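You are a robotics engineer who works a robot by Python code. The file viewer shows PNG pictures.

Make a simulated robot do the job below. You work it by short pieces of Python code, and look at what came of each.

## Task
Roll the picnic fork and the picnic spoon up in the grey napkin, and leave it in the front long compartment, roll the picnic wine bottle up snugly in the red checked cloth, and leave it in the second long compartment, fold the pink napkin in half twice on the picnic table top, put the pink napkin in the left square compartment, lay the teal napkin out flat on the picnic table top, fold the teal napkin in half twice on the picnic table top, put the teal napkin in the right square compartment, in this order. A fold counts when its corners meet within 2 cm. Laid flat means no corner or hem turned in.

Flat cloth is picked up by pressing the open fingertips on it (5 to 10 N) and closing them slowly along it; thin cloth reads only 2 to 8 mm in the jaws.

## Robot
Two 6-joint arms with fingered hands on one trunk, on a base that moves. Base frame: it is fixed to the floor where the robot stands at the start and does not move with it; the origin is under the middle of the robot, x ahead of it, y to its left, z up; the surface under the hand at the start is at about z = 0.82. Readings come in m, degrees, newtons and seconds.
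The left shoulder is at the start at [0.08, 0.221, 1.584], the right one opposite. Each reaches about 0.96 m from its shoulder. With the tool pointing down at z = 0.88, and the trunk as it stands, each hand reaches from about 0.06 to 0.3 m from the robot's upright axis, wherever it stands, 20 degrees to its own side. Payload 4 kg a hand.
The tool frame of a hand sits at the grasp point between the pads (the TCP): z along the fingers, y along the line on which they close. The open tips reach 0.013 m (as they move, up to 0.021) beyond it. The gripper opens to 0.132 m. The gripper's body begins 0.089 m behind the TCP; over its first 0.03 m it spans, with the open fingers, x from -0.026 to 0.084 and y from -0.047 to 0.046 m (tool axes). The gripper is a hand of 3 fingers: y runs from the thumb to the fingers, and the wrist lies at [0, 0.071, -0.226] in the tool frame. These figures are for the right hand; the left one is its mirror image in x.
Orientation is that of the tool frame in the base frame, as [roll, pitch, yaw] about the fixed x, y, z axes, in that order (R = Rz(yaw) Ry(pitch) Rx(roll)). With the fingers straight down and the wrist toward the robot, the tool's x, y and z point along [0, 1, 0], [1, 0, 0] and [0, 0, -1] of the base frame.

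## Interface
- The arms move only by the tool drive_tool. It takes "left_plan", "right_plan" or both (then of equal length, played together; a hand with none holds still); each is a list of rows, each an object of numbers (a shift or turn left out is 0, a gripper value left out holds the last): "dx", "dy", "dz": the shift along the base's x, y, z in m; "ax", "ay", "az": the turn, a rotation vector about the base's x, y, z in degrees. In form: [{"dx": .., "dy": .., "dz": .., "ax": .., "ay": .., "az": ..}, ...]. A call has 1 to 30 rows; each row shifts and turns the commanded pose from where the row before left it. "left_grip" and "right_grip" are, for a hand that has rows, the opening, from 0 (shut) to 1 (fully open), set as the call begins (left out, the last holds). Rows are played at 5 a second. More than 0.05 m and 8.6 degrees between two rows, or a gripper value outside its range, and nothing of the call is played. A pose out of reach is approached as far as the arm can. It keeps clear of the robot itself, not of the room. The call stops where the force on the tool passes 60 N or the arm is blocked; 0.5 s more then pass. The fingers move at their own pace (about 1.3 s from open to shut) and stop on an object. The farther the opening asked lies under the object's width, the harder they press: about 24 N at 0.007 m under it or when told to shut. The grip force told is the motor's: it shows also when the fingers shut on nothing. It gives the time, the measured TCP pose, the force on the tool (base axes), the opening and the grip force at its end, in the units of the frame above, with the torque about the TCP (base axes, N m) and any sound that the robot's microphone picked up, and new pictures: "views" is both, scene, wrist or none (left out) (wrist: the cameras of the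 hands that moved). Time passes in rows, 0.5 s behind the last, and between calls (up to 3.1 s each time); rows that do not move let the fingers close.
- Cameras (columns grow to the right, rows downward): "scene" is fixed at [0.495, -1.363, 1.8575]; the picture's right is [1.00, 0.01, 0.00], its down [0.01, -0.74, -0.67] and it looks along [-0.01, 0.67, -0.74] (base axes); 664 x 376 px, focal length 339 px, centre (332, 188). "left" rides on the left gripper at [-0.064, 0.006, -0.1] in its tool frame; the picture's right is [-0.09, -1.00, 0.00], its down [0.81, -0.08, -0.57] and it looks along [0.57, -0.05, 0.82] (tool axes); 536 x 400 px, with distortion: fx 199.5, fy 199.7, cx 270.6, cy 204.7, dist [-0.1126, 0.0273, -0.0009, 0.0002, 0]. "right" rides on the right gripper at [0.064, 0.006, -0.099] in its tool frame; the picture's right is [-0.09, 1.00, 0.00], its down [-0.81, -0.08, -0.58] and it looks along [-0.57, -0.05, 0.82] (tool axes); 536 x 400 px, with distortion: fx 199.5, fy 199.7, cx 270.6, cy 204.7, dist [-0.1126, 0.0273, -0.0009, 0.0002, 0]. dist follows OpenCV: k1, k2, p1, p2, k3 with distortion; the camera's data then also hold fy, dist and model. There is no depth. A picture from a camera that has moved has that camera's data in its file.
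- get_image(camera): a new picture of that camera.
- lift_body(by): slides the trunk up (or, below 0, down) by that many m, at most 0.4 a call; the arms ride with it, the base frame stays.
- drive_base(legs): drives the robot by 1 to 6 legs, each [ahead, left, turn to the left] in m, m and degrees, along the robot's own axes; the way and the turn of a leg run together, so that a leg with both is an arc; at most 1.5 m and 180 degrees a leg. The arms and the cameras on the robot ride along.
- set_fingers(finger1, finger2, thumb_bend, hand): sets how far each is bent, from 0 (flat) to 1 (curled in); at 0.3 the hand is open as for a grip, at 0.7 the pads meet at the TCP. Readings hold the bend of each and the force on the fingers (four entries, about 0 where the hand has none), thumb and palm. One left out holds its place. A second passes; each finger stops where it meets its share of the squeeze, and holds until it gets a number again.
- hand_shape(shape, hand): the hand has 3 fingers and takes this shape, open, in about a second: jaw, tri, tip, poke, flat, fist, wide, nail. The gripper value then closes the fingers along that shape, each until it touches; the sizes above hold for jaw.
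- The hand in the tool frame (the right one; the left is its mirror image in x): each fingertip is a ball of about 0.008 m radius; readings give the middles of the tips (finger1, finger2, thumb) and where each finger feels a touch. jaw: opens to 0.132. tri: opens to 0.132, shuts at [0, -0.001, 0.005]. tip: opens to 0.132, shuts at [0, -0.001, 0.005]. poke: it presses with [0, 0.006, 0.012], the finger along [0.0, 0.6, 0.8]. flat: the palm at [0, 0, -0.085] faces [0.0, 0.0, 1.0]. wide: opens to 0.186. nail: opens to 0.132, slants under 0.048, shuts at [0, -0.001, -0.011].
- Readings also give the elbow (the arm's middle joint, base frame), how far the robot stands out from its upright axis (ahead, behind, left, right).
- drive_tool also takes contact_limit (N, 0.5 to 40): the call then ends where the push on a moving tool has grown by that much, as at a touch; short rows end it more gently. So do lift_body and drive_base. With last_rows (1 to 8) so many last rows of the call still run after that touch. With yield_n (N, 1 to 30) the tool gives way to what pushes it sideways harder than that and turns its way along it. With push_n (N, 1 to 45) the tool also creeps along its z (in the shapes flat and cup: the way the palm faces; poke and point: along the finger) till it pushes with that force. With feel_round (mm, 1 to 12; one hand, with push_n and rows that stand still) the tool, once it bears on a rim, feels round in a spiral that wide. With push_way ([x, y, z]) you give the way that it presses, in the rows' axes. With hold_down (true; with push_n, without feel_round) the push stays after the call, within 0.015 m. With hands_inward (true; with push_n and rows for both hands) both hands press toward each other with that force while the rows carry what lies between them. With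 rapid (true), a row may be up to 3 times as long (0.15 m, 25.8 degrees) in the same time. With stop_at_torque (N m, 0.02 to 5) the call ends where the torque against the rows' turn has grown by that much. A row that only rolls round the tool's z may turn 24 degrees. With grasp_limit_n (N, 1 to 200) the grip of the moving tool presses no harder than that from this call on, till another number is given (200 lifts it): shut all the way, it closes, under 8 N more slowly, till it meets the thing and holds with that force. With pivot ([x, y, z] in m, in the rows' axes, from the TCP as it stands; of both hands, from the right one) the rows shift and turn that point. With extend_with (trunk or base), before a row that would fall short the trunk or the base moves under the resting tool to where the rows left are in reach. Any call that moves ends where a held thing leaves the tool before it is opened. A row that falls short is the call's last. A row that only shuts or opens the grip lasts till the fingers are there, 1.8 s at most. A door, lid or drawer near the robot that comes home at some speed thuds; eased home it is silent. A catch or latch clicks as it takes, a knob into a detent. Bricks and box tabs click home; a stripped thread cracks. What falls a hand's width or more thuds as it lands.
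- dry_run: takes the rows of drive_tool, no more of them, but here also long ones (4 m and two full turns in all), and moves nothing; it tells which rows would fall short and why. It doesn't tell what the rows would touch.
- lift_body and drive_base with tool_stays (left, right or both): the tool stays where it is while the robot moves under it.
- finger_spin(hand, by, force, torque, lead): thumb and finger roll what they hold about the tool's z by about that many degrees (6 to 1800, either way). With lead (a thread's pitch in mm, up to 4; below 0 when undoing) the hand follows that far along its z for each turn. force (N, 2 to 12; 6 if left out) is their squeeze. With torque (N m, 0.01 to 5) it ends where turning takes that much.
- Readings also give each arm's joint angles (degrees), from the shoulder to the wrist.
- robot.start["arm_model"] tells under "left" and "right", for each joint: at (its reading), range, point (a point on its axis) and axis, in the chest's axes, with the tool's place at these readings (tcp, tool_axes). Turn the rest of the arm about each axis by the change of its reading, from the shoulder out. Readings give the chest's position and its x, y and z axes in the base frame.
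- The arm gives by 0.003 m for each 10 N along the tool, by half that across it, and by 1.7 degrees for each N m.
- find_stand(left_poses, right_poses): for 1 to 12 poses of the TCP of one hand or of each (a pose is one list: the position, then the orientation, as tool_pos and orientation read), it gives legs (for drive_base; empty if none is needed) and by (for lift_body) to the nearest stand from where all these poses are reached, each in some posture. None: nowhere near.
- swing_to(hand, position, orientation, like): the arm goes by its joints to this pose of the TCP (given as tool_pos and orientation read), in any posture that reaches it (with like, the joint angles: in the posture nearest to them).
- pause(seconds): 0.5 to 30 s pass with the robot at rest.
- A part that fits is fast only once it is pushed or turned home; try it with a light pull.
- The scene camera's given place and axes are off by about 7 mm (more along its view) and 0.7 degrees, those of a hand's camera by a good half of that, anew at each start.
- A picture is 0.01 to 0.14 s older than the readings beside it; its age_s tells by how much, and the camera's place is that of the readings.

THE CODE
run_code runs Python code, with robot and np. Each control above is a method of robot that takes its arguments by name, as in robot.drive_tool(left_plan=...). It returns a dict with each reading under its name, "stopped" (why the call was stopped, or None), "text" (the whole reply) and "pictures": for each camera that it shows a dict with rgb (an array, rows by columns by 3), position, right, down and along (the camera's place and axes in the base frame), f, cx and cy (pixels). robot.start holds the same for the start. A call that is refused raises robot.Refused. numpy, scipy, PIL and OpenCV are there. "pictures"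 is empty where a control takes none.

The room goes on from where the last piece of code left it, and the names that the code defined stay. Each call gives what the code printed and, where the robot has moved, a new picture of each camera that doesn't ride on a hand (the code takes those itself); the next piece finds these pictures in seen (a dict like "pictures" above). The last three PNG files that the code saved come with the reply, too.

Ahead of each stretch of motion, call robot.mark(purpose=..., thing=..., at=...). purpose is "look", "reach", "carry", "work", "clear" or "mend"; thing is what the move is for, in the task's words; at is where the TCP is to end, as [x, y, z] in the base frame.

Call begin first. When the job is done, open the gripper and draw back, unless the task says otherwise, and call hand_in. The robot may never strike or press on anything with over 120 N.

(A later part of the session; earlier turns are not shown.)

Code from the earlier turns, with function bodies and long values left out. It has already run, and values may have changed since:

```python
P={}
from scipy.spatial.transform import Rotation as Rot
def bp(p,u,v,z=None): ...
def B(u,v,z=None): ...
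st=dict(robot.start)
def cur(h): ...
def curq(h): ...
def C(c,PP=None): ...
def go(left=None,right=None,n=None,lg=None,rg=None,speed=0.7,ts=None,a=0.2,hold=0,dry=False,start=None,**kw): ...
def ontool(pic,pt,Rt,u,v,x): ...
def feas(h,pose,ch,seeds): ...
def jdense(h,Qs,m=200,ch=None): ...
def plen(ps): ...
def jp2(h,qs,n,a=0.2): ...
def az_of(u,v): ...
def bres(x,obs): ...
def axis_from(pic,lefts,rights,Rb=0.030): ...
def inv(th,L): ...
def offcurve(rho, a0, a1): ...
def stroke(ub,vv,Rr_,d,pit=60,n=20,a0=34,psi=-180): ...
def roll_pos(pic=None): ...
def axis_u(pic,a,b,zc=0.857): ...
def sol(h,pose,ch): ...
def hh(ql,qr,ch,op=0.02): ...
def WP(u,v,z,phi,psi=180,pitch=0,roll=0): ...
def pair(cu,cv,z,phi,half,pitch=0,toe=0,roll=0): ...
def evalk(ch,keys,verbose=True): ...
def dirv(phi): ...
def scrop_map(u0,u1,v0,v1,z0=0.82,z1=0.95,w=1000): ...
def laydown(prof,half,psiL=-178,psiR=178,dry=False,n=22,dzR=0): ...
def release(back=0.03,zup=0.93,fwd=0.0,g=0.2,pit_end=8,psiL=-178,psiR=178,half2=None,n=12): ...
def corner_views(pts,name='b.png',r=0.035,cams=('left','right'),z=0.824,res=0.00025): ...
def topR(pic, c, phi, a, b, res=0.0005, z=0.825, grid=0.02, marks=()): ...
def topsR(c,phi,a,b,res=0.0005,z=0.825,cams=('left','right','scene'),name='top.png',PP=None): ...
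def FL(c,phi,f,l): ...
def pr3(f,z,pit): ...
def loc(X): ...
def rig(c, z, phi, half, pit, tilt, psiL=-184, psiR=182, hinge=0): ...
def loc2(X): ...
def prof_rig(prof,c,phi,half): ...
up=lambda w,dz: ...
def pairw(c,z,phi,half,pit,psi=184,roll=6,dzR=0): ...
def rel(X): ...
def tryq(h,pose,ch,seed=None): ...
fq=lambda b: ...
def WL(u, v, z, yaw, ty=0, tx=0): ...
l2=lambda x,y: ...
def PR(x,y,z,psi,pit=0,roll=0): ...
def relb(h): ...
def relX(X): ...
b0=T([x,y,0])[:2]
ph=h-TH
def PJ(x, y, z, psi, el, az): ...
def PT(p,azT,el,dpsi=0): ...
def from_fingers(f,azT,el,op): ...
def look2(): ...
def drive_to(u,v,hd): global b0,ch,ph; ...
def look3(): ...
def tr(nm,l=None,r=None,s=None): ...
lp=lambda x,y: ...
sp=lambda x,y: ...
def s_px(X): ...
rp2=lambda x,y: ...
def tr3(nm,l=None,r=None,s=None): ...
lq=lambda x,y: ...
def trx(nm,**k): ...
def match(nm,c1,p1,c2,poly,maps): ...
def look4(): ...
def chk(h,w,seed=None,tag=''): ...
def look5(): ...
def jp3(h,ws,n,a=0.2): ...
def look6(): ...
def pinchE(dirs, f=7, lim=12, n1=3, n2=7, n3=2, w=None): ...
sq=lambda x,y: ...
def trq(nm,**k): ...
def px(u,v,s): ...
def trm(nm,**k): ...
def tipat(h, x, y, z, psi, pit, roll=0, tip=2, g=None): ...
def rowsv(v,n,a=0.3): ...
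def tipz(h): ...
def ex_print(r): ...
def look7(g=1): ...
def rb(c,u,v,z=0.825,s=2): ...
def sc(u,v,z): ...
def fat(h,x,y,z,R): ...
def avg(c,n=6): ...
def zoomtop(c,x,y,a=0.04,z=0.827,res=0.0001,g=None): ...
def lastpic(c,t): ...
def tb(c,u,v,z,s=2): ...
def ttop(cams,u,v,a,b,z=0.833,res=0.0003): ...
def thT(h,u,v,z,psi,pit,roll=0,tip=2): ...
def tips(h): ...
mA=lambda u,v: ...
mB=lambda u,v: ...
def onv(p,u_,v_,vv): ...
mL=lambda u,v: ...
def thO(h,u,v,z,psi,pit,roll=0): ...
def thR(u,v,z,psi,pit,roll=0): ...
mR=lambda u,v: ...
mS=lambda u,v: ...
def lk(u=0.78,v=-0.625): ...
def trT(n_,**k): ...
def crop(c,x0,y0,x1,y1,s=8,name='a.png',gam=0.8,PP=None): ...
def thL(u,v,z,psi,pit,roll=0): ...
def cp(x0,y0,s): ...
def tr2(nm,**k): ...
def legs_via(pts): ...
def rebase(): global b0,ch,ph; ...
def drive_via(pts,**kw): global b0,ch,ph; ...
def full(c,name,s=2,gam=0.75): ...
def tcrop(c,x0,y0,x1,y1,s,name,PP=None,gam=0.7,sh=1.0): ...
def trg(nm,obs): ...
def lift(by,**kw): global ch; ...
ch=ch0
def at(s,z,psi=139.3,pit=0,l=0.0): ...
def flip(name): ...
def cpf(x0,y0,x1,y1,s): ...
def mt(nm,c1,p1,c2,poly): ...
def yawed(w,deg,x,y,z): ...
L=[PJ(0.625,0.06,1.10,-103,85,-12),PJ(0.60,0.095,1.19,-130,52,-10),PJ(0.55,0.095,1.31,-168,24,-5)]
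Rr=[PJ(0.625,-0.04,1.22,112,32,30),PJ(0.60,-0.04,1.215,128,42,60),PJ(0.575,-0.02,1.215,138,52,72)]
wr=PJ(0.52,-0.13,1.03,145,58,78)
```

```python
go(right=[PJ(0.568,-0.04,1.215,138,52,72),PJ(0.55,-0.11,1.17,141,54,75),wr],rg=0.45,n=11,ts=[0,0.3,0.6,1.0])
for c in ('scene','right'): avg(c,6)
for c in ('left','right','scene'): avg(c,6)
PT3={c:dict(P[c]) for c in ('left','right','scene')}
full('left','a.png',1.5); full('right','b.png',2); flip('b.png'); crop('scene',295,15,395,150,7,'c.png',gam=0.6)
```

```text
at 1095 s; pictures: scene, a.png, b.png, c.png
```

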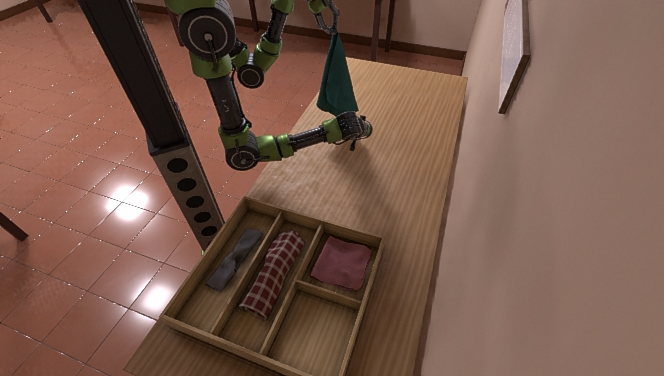

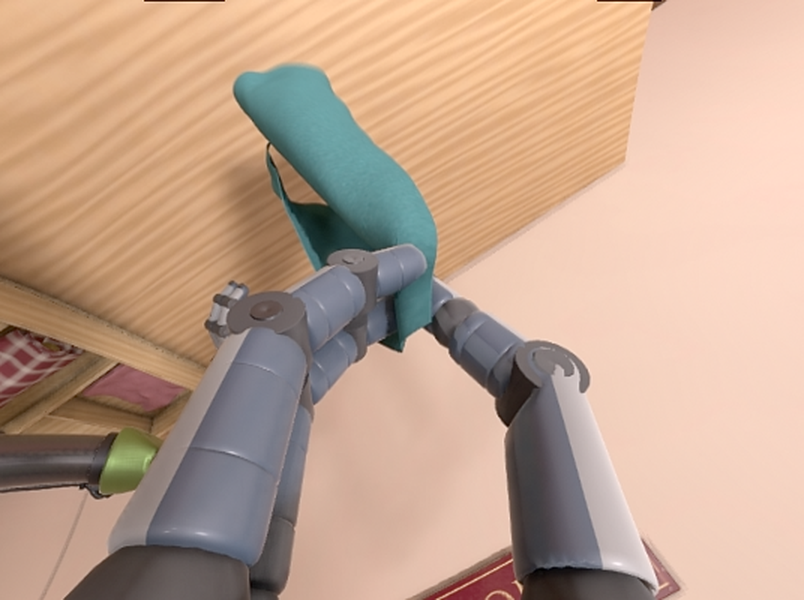

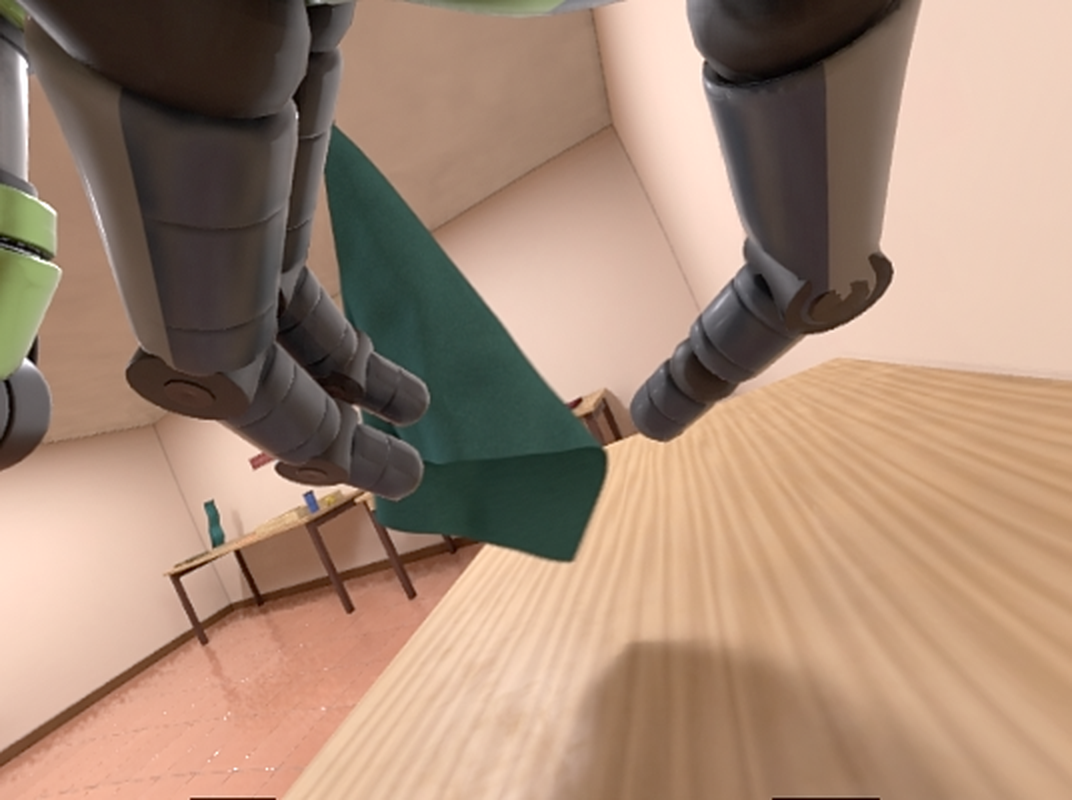

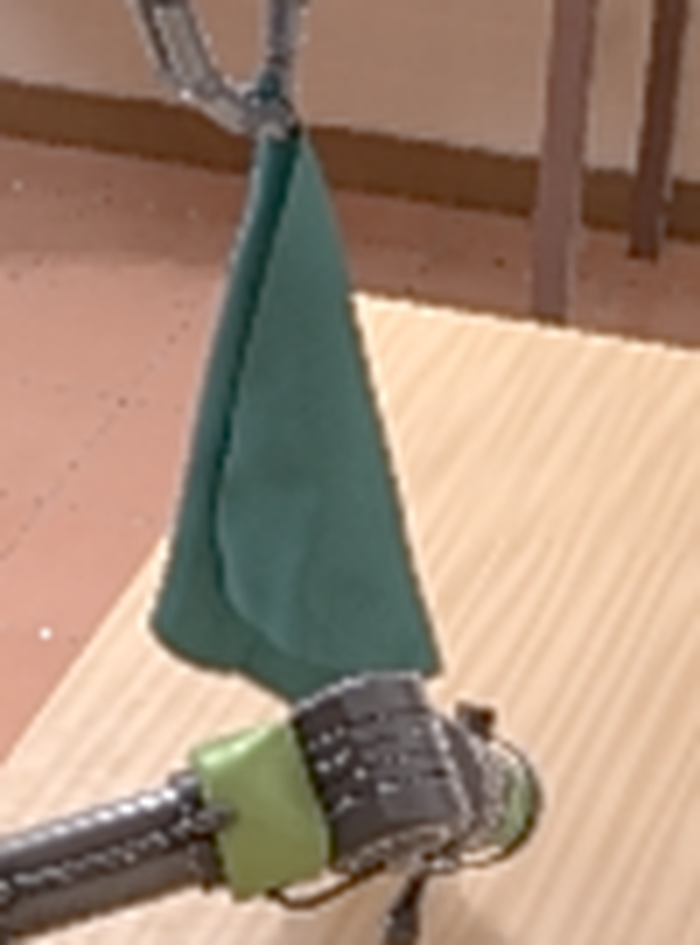

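```python
for c in ('left','right','scene'): avg(c,10)
PT3={c:dict(P[c]) for c in ('left','right','scene')}
tcrop('left',145,30,265,190,7,'a.png',sh=0.7,gam=0.8)
tcrop('right',225,110,375,290,6,'b.png',sh=0.8,gam=0.8); flip('b.png')
tcrop('scene',310,60,365,125,16,'c.png',sh=0.8,gam=1.0)
```

```text
at 1097 s; pictures: a.png, b.png, c.png
```

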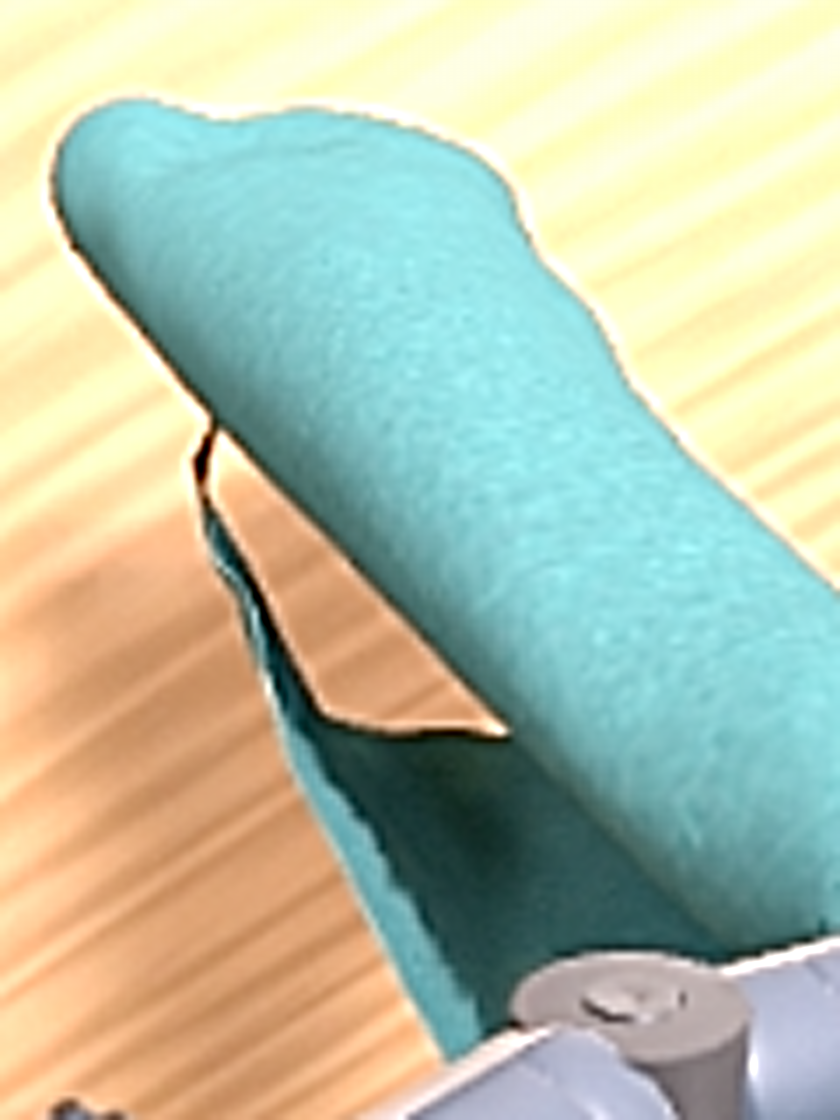

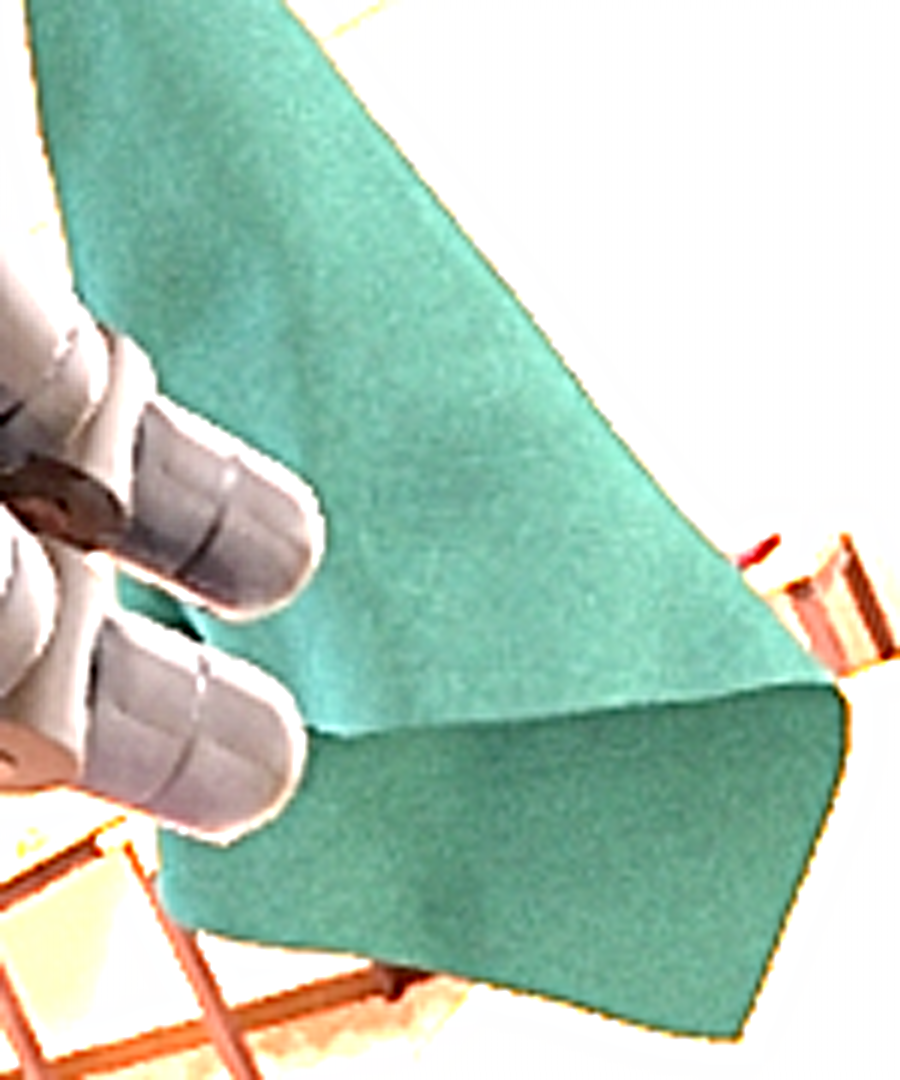

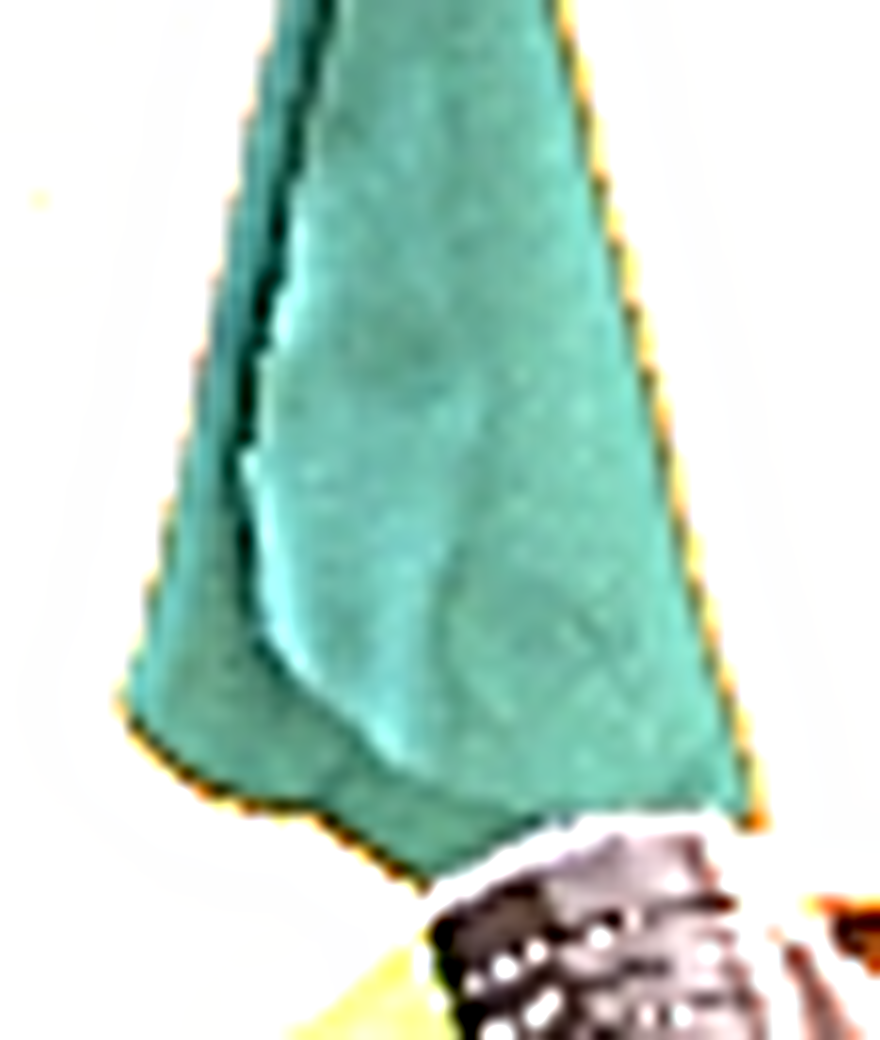

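```python
cL,cR,cS=C('left'),C('right'),C('scene')
Lh=cp(145,30,7); Rh=cpf(225,110,375,290,6); Sf=cp(310,60,16)
trg('E',[(cL,*Lh(213,428)),(cS,*Sf(262,645))])
trg('Eb',[(cL,*Lh(198,470)),(cS,*Sf(262,645))])
bot=[Lh(213,428),Lh(203,485),Lh(260,590),Lh(320,715),Lh(400,735),Lh(505,735)]
for q in ((310,727),(350,735),(500,718),(650,700)): mt('bot',cR,Rh(*q),cL,bot)
upm=[Lh(213,428),Lh(198,470),Lh(215,560),Lh(270,690),Lh(350,870),Lh(440,1050)]
for q in ((200,635),(180,600)): mt('up',cR,Rh(*q),cL,upm)
for q in ((255,560),(245,455),(295,230),(325,50)): mt('upS',cS,Sf(*q),cL,upm)
trg('fold',[(cR,*Rh(840,690)),(cS,*Sf(765,825))])
trg('back',[(cL,*Lh(60,150)),(cS,*Sf(120,705))])
print(relb('left'),relX(np.array(cL['position'])),relX(np.array(cR['position'])))
```

```text
E [0.455 0.045 1.028] rel [0.51  0.081 1.028] [0.001 0.001]
Eb [0.459 0.037 1.034] rel [0.506 0.074 1.034] [0.001 0.001]
bot T [0.486 0.029 1.02 ] rel [0.52  0.049 1.02 ] 0.0 s 1.86
bot T [0.497 0.026 1.015] rel [0.525 0.039 1.015] 0.0001 s 2.19
bot T [0.534 0.023 1.007] rel [0.549 0.009 1.007] 0.0002 s 3.44
bot T [0.56  0.044 0.996] rel [0.582 0.006 0.996] 0.0001 s 4.65
up T [0.464 0.034 1.051] rel [0.508 0.068 1.051] 0.0 s 1.58
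up T [0.461 0.036 1.06 ] rel [0.507 0.071 1.06 ] 0.0001 s 1.56
upS T [0.457 0.038 1.059] rel [0.506 0.075 1.059] 0.0001 s 1.28
upS T [0.454 0.041 1.088] rel [0.506 0.079 1.088] 0.0 s 1.51
upS T [0.47  0.04  1.155] rel [0.516 0.067 1.155] 0.0002 s 3.17
upS T [0.478 0.042 1.203] rel [0.523 0.063 1.203] 0.0001 s 4.1
fold [0.59  0.085 0.974] rel [0.632 0.013 0.974] [0.002 0.002]
back [0.405 0.053 0.993] rel [0.481 0.123 0.993] [0.005 0.005]
[0.551 0.096 1.309] [0.494 0.16  1.388] [ 0.466 -0.234  1.038]
at 1097 s; pictures: none, as the robot has not moved
```

```python
w0=cur('left'); E0=np.array([0.510-0.551,0.081-0.096])
for rot,x,y,z in ((30,0.60,-0.02,1.31),(45,0.62,0.0,1.29),(55,0.64,0.0,1.28),(65,0.66,0.0,1.28),(55,0.66,-0.08,1.28),(55,0.66,0.08,1.28)):
    wl=yawed(w0,rot,x,y,z); a=np.radians(rot); Rm=np.array([[np.cos(a),-np.sin(a)],[np.sin(a),np.cos(a)]])
    D=np.array([x,y])+Rm@E0; zD=z-0.281
    for az in (10,):
        dd=dirv(az); q=D+0.025*dd; q0=D-0.07*dd
        print(rot,x,y,z,az,np.round(D,3)); evalk(ch,[(wl,PJ(q[0],q[1],zD+0.015,90+az,92,az)),(wl,PJ(q0[0],q0[1],zD+0.015,90+az,92,az))])
print(np.round(curq('right')))
```

```text
30 0.6 -0.02 1.31 10 [ 0.572 -0.053]
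     [-40, 37, 102, -63, -102, -132] [-36, -2, 78, -98, -67, 17] hh 0.113
     [-40, 37, 102, -63, -102, -132] [-45, -15, 90, -95, -75, 17] hh 0.104
45 0.62 0.0 1.29 10 [ 0.602 -0.04 ]
     [-38, 40, 92, -69, -107, -121] [-35, 4, 67, -100, -67, 22] hh 0.132
     [-38, 40, 92, -69, -107, -121] [-42, -9, 82, -97, -74, 20] hh 0.131
55 0.64 0.0 1.28 10 [ 0.629 -0.042]
     [-37, 45, 80, -72, -112, -112] [-32, 9, 60, -102, -65, 26] hh 0.141
     [-37, 45, 80, -72, -112, -112] [-39, -5, 76, -99, -70, 22] hh 0.162
65 0.66 0.0 1.28 10 [ 0.656 -0.043]
     [-35, 51, 67, -73, -115, -103] X0.009 [-30, 13, 54, -104, -63, 28] hh 0.144
     [-35, 51, 67, -73, -115, -103] X0.009 [-36, -2, 73, -100, -68, 23] hh 0.195
55 0.66 -0.08 1.28 10 [ 0.649 -0.122]
     [-41, 56, 59, -69, -112, -100] [-20, 6, 64, -108, -54, 28] hh 0.165
     [-41, 56, 59, -69, -112, -100] [-24, -9, 80, -105, -57, 26] hh 0.211
55 0.66 0.08 1.28 10 [0.649 0.038]
     [-29, 41, 87, -69, -107, -118] [-39, 22, 40, -101, -72, 31] hh 0.085
     [-29, 41, 87, -69, -107, -118] [-46, 6, 64, -96, -78, 23] hh 0.138
[  11.   -6.  106.   35.  -61. -142.]
at 1097 s; pictures: none, as the robot has not moved
```

```python
rot=28; wl=yawed(w0,rot,0.60,-0.03,1.31); a=np.radians(rot); Rm=np.array([[np.cos(a),-np.sin(a)],[np.sin(a),np.cos(a)]])
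D=np.array([0.60,-0.03])+Rm@E0; az=14; q0=D-0.10*dirv(az)-0.012*dirv(az+90)
wr=PJ(q0[0],q0[1],1.045,90+az,95,az); wm=PJ(0.485,-0.125,1.04,112,62,40)
evalk(ch,[(yawed(w0,14,0.575,0.03,1.31),wm),(wl,wr)])
go(left=[wl],right=[wm,wr],n=17,dry=True)
```

```text
[-34, 28, 121, -48, -97, -147] [-7, -25, 120, -17, -39, -76] hh 0.163
     [-41, 37, 102, -62, -101, -132] [-40, -22, 93, -102, -69, 24] hh 0.137
left n 17 ik err 0.0001 margin 11.5 maxdq 3.1 end [ -40.   37.  103.  -62. -102. -133.]
right n 17 ik err 0.0001 margin 27.1 maxdq 18.6 end [ -41.  -21.   94. -101.  -69.   24.]
every row is in reach
at 1097 s; pictures: scene
```

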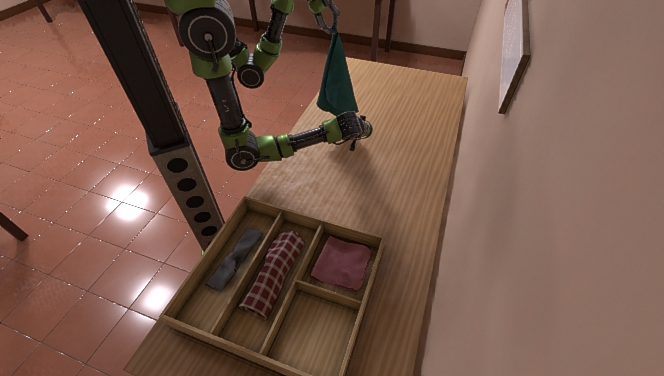

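```python
robot.mark(purpose='reach',thing='teal napkin',at=wr[0].tolist())
go(left=[wl],right=[wm,wr],n=17,rg=0.27)
for c in ('scene','left'): avg(c,8)
for c in ('left','right','scene'): avg(c,8)
PT4={c:dict(P[c]) for c in ('left','right','scene')}
tcrop('left',145,30,265,190,6,'a.png',sh=0.7,gam=0.8); full('right','b.png',2,0.6); flip('b.png'); tcrop('scene',325,30,400,155,8,'c.png',sh=0.8,gam=1.0)
```

```text
at 1102 s; pictures: scene, a.png, b.png, c.png
```

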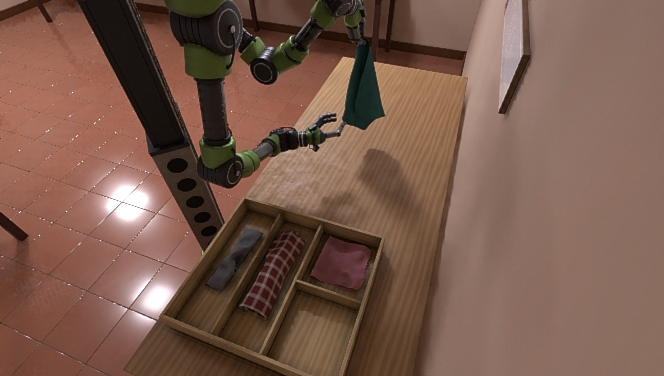

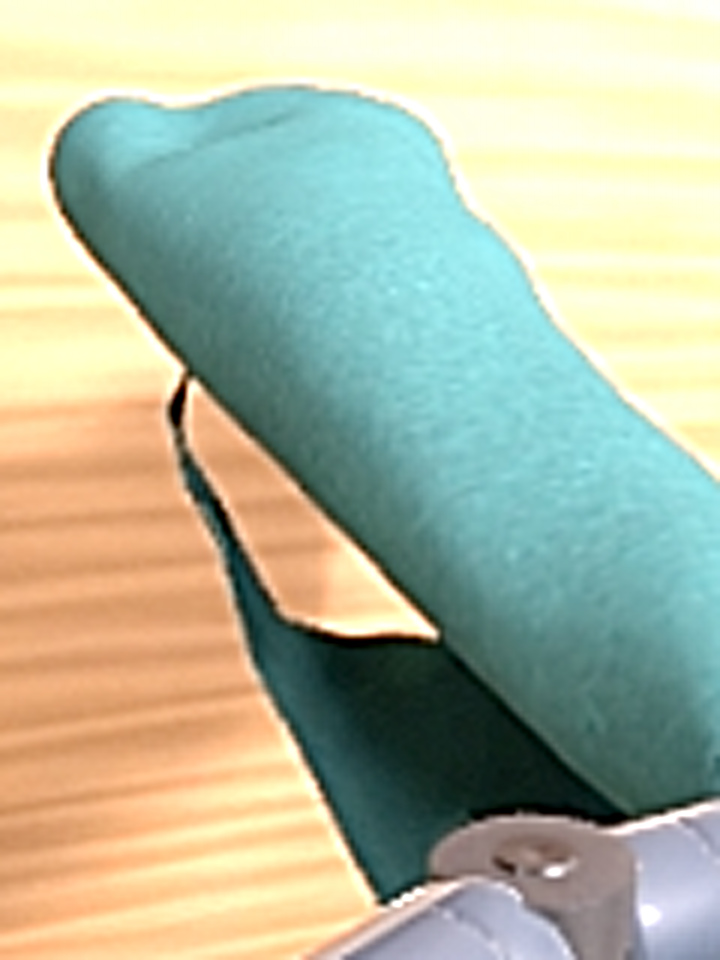

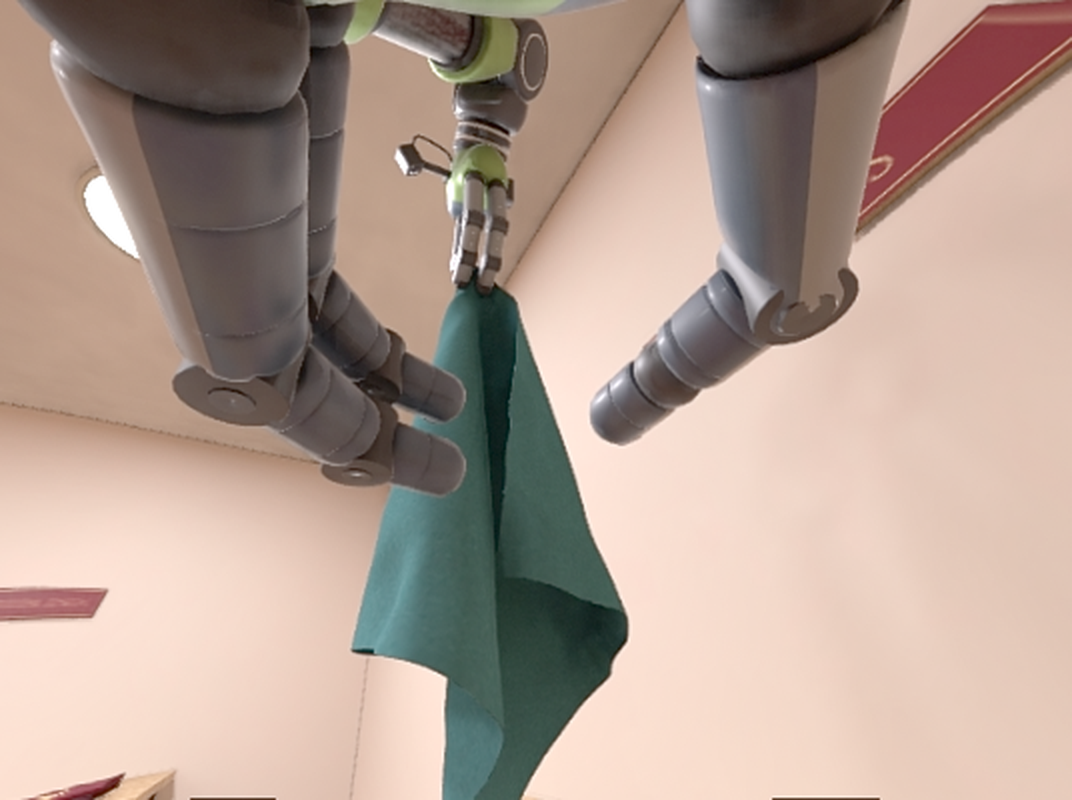

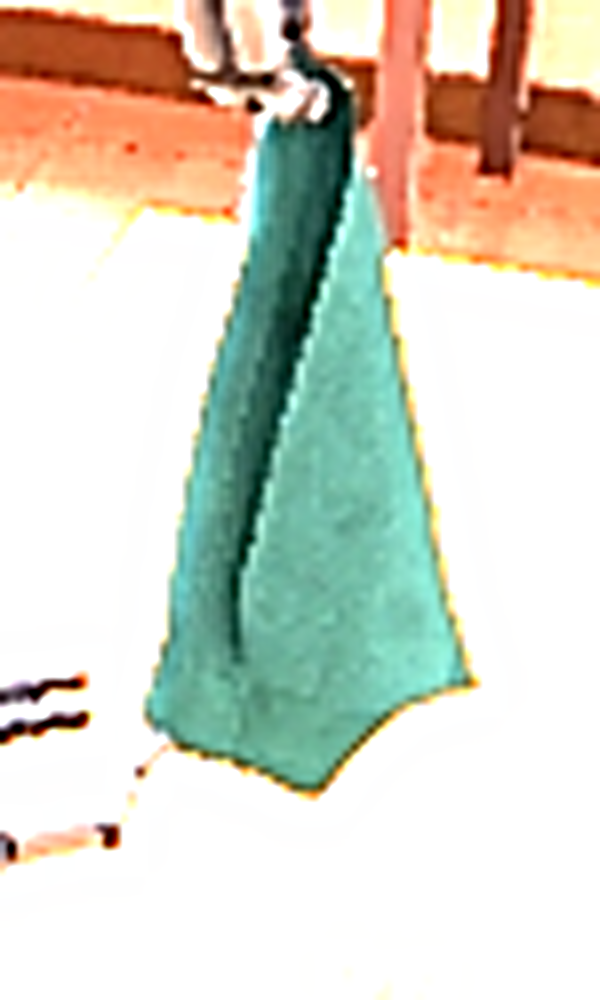

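```python
tcrop('right',210,10,370,200,6,'b.png',sh=0.8,gam=0.8); flip('b.png')
cL,cR,cS=C('left'),C('right'),C('scene'); Li=cp(145,30,6); Ri=cpf(210,10,370,200,6); Rj=cpf(0,0,536,400,2)
trg('E',[(cL,*Li(185,375)),(cR,*Rj(497,580))])
bot=[Li(185,375),Li(178,440),Li(230,520),Li(280,620),Li(350,637),Li(437,637)]
for q in ((520,577),(545,583),(580,600),(610,608)): mt('bot',cR,Rj(*q),cL,bot)
upm=[Li(185,375),Li(170,410),Li(190,490),Li(250,660),Li(320,790),Li(378,900)]
for q in ((497,550),(502,510),(507,430)): mt('up',cR,Rj(*q),cL,upm)
back=[Li(440,130),Li(300,85),Li(170,108),Li(110,98),Li(52,160),Li(90,250),Li(185,375)]
for q in ((352,651),(400,658),(440,675),(480,700),(502,722)): mt('back',cR,Rj(*q),cL,back)
print(relb('right'),relX(np.array(cR['position'])))
```

```text
E [ 0.599 -0.012  1.027] rel [ 0.569 -0.061  1.027] [0.002 0.002]
bot T [ 0.607 -0.015  1.027] rel [ 0.573 -0.069  1.027] 0.0 s 0.38
bot T [ 0.618 -0.018  1.024] rel [ 0.578 -0.079  1.024] 0.0 s 1.03
bot T [0.681 0.038 1.031] rel [ 0.662 -0.084  1.031] 0.0 s 4.82
bot T [0.678 0.008 1.019] rel [ 0.638 -0.104  1.019] 0.0 s 3.49
up T [ 0.597 -0.012  1.04 ] rel [ 0.568 -0.06   1.04 ] 0.0014 s 0.0
up T [ 0.598 -0.016  1.059] rel [ 0.566 -0.063  1.059] 0.0001 s 0.65
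up T [ 0.604 -0.016  1.11 ] rel [ 0.57  -0.068  1.11 ] 0.0 s 1.98
back T [0.545 0.047 1.004] rel [0.574 0.018 1.004] 0.0 s 0.48
back T [ 0.55  -0.027  0.993] rel [ 0.524 -0.037  0.993] 0.0001 s 3.62
back T [ 0.563 -0.033  0.987] rel [ 0.529 -0.05   0.987] 0.0002 s 4.37
back T [ 0.578 -0.03   0.979] rel [ 0.542 -0.059  0.979] 0.0003 s 5.04
back T [ 0.589 -0.026  0.972] rel [ 0.552 -0.064  0.972] 0.0001 s 5.31
[ 0.476 -0.097  1.045] [ 0.382 -0.118  0.976]
at 1102 s; pictures: b.png
```

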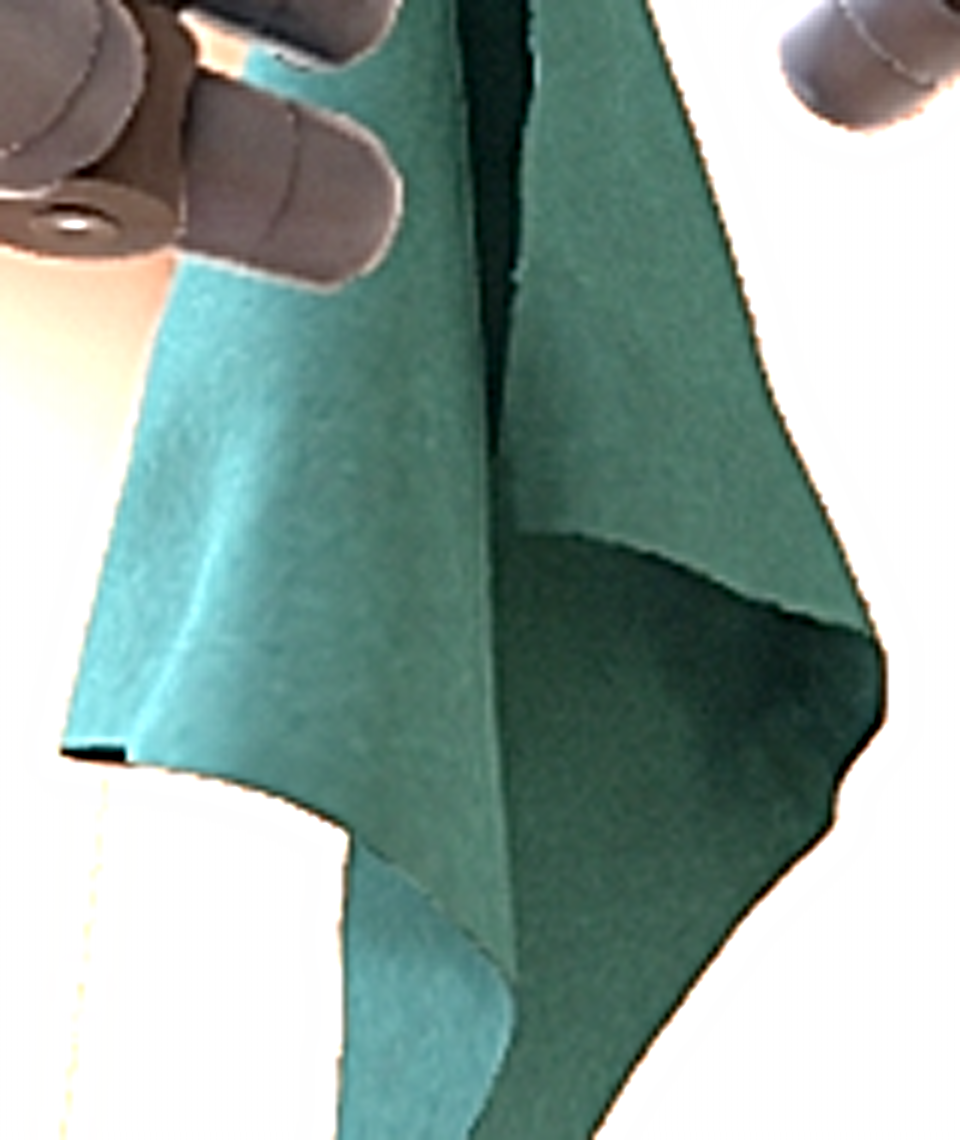

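```python
wr=cur('right')
for x,y in ((0.60,-0.05),(0.60,0.05)):
  for az in (20,40,60):
    for el in (45,65):
        print(x,y,az,el,end=' '); evalk(ch,[(PJ(x,y,1.31,az+90,el,az),wr)])
```

```text
0.6 -0.05 20 45      [-40, 32, 113, -11, -87, -172] X0.326 [-40, -22, 93, 78, 69, -156] hh 0.129
0.6 -0.05 20 65      [-49, 18, 113, -36, -59, -172] X0.317 [-40, -22, 93, 78, 69, -156] hh 0.115
0.6 -0.05 40 45      [-44, 35, 104, -30, -86, -172] X0.240 [-40, -22, 93, 78, 69, -156] hh 0.125
0.6 -0.05 40 65      [-50, 27, 101, -51, -70, -172] X0.236 [-40, -22, 93, 78, 69, -156] hh 0.109
0.6 -0.05 60 45      [-45, 40, 93, -45, -91, -172] X0.155 [-40, -22, 93, 78, 69, -156] hh 0.136
0.6 -0.05 60 65      [-50, 36, 85, -63, -82, -172] X0.161 [-40, -22, 93, 78, 69, -156] hh 0.120
0.6 0.05 20 45      [-28, 30, 123, 0, -95, -172] X0.362 [-40, -22, 93, 78, 69, -156] hh 0.152
0.6 0.05 20 65      [-41, 9, 126, -29, -57, -172] X0.355 [-40, -22, 93, 78, 69, -156] hh 0.140
0.6 0.05 40 45      [-34, 29, 116, -22, -90, -172] X0.285 [-40, -22, 93, 78, 69, -156] hh 0.137
0.6 0.05 40 65      [-42, 18, 115, -45, -68, -172] X0.279 [-40, -22, 93, 78, 69, -156] hh 0.128
0.6 0.05 60 45      [-37, 33, 107, -39, -92, -172] X0.204 [-40, -22, 93, 78, 69, -156] hh 0.136
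0.6 0.05 60 65      [-43, 27, 101, -59, -79, -172] X0.208 [-40, -22, 93, 78, 69, -156] hh 0.120
at 1102 s; pictures: none, as the robot has not moved
```

```python
def PL(x,y,z,psi,pit,lean):
    # thumb toward psi-180; pitch toward the thumb; then lean (about the thumb axis) so that the tool points to the left
    p,R=PR(x,y,z,psi,pit); ax=R[:,1]
    R2=Rot.from_rotvec(-ax*np.radians(lean)).as_matrix()@R
    return p,R2
p,R=PL(0.55,0.1,1.31,-180,0,50); print(np.round(relX(p+R[:,2])-relX(p),2))
for x,y in ((0.58,0.12),(0.62,0.18)):
  for psi in (-175,-160):
    for pit,lean in ((15,45),(15,60),(30,50)):
        print(x,y,psi,pit,lean,end=' '); az=psi+270; evalk(ch,[(PL(x,y,1.30,psi,pit,lean),PJ(x,y-0.04,1.04,min(az+90,175),80,min(az,85)))])
```

```text
[ 0.    0.77 -0.64]
0.58 0.12 -175 15 45      [-34, 29, 106, -63, -94, -172] X0.062 [-12, 7, 77, 83, -32, -172] X0.068 hh 0.167
0.58 0.12 -175 15 60      [-36, 30, 96, -76, -92, -172] X0.067 [-12, 7, 77, 83, -32, -172] X0.068 hh 0.144
0.58 0.12 -175 30 50      [-36, 24, 107, -75, -85, -172] [-12, 7, 77, 83, -32, -172] X0.068 hh 0.150
0.58 0.12 -160 15 45      [-32, 35, 97, -68, -103, -172] X0.012 [-12, 7, 77, 83, -32, -172] X0.068 hh 0.171
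0.58 0.12 -160 15 60      [-33, 37, 86, -79, -102, -172] X0.025 [-12, 7, 77, 83, -32, -172] X0.068 hh 0.150
0.58 0.12 -160 30 50      [-34, 31, 99, -78, -96, -165] [-12, 7, 77, 83, -32, -172] X0.068 hh 0.156
0.62 0.18 -175 15 45      [-25, 30, 104, -58, -89, -172] X0.075 [-18, 15, 66, 85, -26, -172] X0.076 hh 0.157
0.62 0.18 -175 15 60      [-28, 30, 95, -71, -86, -172] X0.075 [-18, 15, 66, 85, -26, -172] X0.076 hh 0.133
0.62 0.18 -175 30 50      [-28, 24, 106, -70, -79, -172] X0.010 [-18, 15, 66, 85, -26, -172] X0.076 hh 0.142
0.62 0.18 -160 15 45      [-24, 36, 95, -63, -97, -172] X0.021 [-18, 15, 66, 85, -26, -172] X0.076 hh 0.159
0.62 0.18 -160 15 60      [-26, 38, 84, -75, -96, -172] X0.029 [-18, 15, 66, 85, -26, -172] X0.076 hh 0.141
0.62 0.18 -160 30 50      [-26, 31, 99, -73, -90, -166] [-18, 15, 66, 85, -26, -172] X0.076 hh 0.146
at 1102 s; pictures: none, as the robot has not moved
```

```python
p,R=cur('left')
def leaned(w,deg,x,y,z):
    q=FL(b0,ph,x,y); return (B(q[0],q[1],z),Rot.from_rotvec(-w[1][:,1]*np.radians(deg)).as_matrix()@w[1])
for lean in (25,35):
    for x,y,z in ((0.60,-0.03,1.31),(0.61,0.02,1.30),(0.62,0.05,1.30)):
        for yw in (0,-15):
            print(lean,x,y,z,yw,end=' '); evalk(ch,[(leaned(yawed((p,R),yw,x,y,z),lean,x,y,z),cur('right'))])
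```

```text
25 0.6 -0.03 1.31 0      [-42, 48, 78, -73, -110, -139] [-40, -22, 93, 78, 69, -156] hh 0.177
25 0.6 -0.03 1.31 -15      [-42, 43, 89, -67, -102, -149] [-40, -22, 93, 78, 69, -156] hh 0.151
25 0.61 0.02 1.3 0      [-37, 44, 84, -72, -107, -142] [-40, -22, 93, 78, 69, -156] hh 0.169
25 0.61 0.02 1.3 -15      [-38, 39, 95, -64, -99, -152] [-40, -22, 93, 78, 69, -156] hh 0.148
25 0.62 0.05 1.3 0      [-34, 43, 87, -70, -106, -144] [-40, -22, 93, 78, 69, -156] hh 0.171
25 0.62 0.05 1.3 -15      [-34, 37, 97, -62, -98, -154] [-40, -22, 93, 78, 69, -156] hh 0.153
35 0.6 -0.03 1.31 0      [-42, 53, 65, -77, -113, -140] [-40, -22, 93, 78, 69, -156] hh 0.201
35 0.6 -0.03 1.31 -15      [-43, 46, 79, -73, -104, -150] [-40, -22, 93, 78, 69, -156] hh 0.165
35 0.61 0.02 1.3 0      [-37, 48, 73, -76, -110, -144] [-40, -22, 93, 78, 69, -156] hh 0.187
35 0.61 0.02 1.3 -15      [-39, 42, 86, -71, -101, -153] [-40, -22, 93, 78, 69, -156] hh 0.157
35 0.62 0.05 1.3 0      [-35, 47, 76, -75, -108, -146] [-40, -22, 93, 78, 69, -156] hh 0.187
35 0.62 0.05 1.3 -15      [-36, 40, 88, -69, -99, -156] [-40, -22, 93, 78, 69, -156] hh 0.159
at 1102 s; pictures: none, as the robot has not moved
```

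```python
wl=leaned(yawed((p,R),-5,0.61,0.0,1.305),35,0.61,0.0,1.305)
robot.mark(purpose='work',thing='teal napkin',at=wl[0].tolist())
go(left=[wl],n=9)
for c in ('scene','left'): avg(c,8)
for c in ('left','right','scene'): avg(c,6)
PT5={c:dict(P[c]) for c in ('left','right','scene')}
full('left','a.png',1.5); full('right','b.png',2,0.6); flip('b.png'); crop('scene',315,30,400,155,8,'c.png',gam=0.6)
```

```text
at 1107 s; pictures: scene, a.png, b.png, c.png
```

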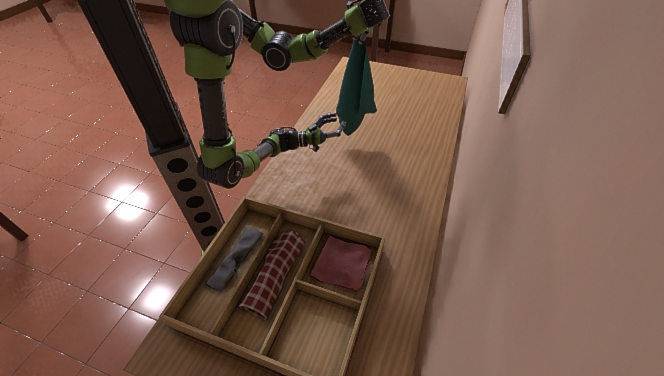

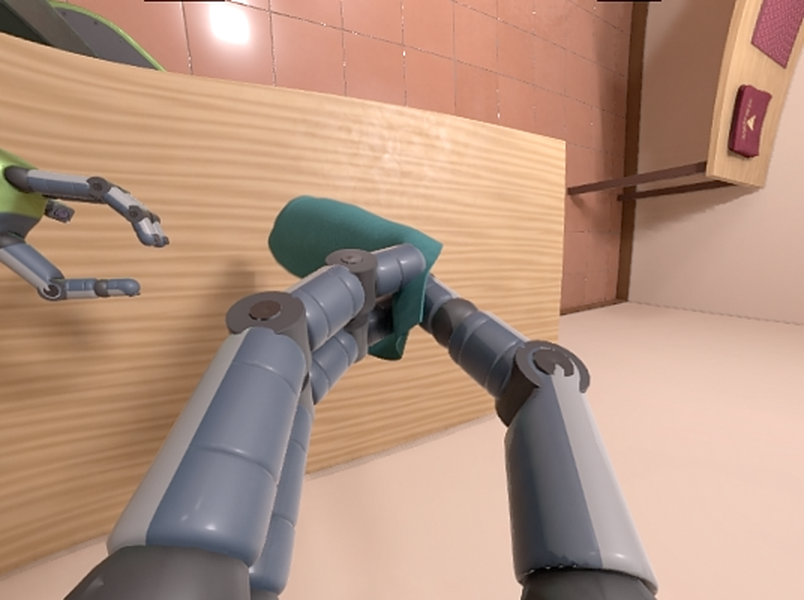

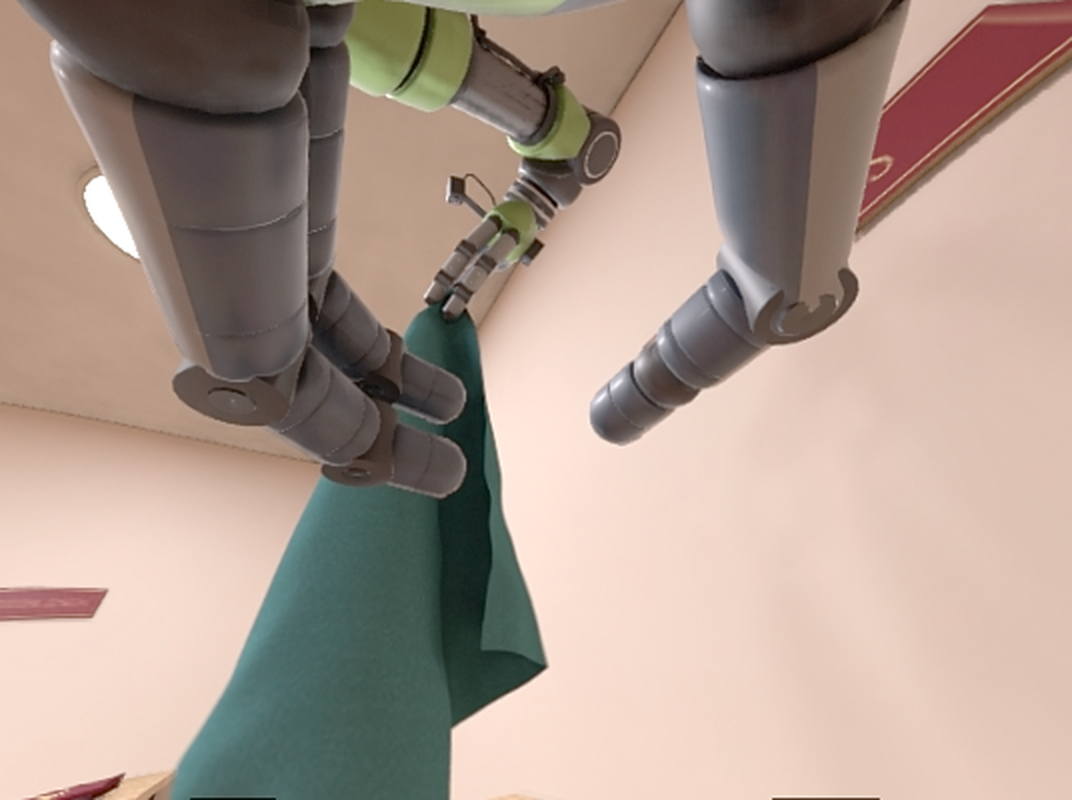

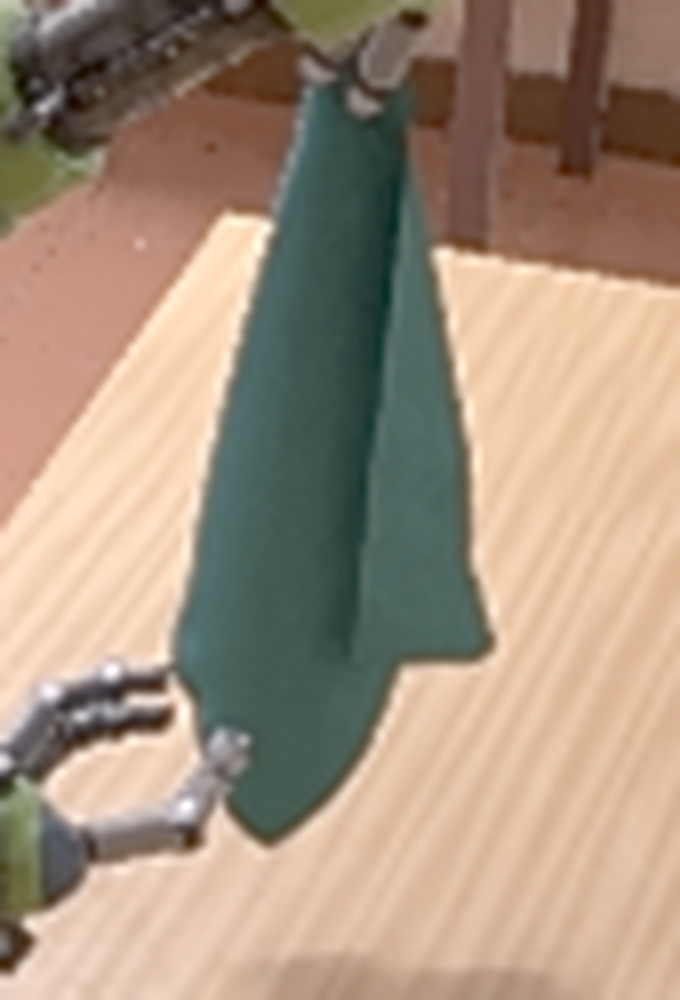

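```python
cL,cR,cS=C('left'),C('right'),C('scene'); Sg=cp(315,30,8)
trg('E',[(cR,*Rj(481,650)),(cS,*Sg(352,660))])
trg('fold',[(cR,*Rj(547,667)),(cS,*Sg(493,650))])
for q in ((400,660),(450,660)): mt('bot',cS,Sg(*q),cR,[Rj(481,650),Rj(510,652),Rj(530,658),Rj(547,667)])
for q in ((487,600),(492,540),(486,450)): mt('up',cR,Rj(*q),cS,[Sg(352,660),Sg(362,560),Sg(378,400),Sg(400,200)])
for q in ((452,727),(500,695)): mt('back',cR,Rj(*q),cS,[Sg(493,650),Sg(400,660),Sg(370,740),Sg(320,810),Sg(268,845)])
tcrop('right',230,20,360,150,7,'b.png',sh=0.8,gam=0.8); flip('b.png')
Lj=cp(0,0,1.5); print([relX(bp(cL,*Lj(*q),z)) for q,z in (((270,245),0.99),((290,275),0.98),((305,198),1.0))])
```

```text
E [0.607 0.037 1.004] rel [ 0.61  -0.033  1.004] [0.002 0.002]
fold [0.674 0.078 0.998] rel [ 0.686 -0.052  0.998] [0.002 0.002]
bot T [0.629 0.049 1.004] rel [ 0.634 -0.04   1.004] 0.0001 s 0.78
bot T [0.653 0.061 1.001] rel [ 0.659 -0.049  1.001] 0.0001 s 2.01
up T [0.609 0.026 1.026] rel [ 0.604 -0.042  1.026] 0.0001 s 0.2
up T [0.611 0.022 1.059] rel [ 0.602 -0.046  1.059] 0.0002 s 0.68
up T [0.612 0.029 1.124] rel [ 0.608 -0.042  1.124] 0.0002 s 1.55
back T [0.617 0.097 0.968] rel [0.66  0.002 0.968] 0.0008 s 1.01
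back T [0.646 0.089 0.983] rel [ 0.674 -0.024  0.983] 0.0001 s 0.48
[array([ 0.557, -0.002,  0.99 ]), array([ 0.601, -0.016,  0.98 ]), array([0.551, 0.072, 1.   ])]
at 1107 s; pictures: b.png
```

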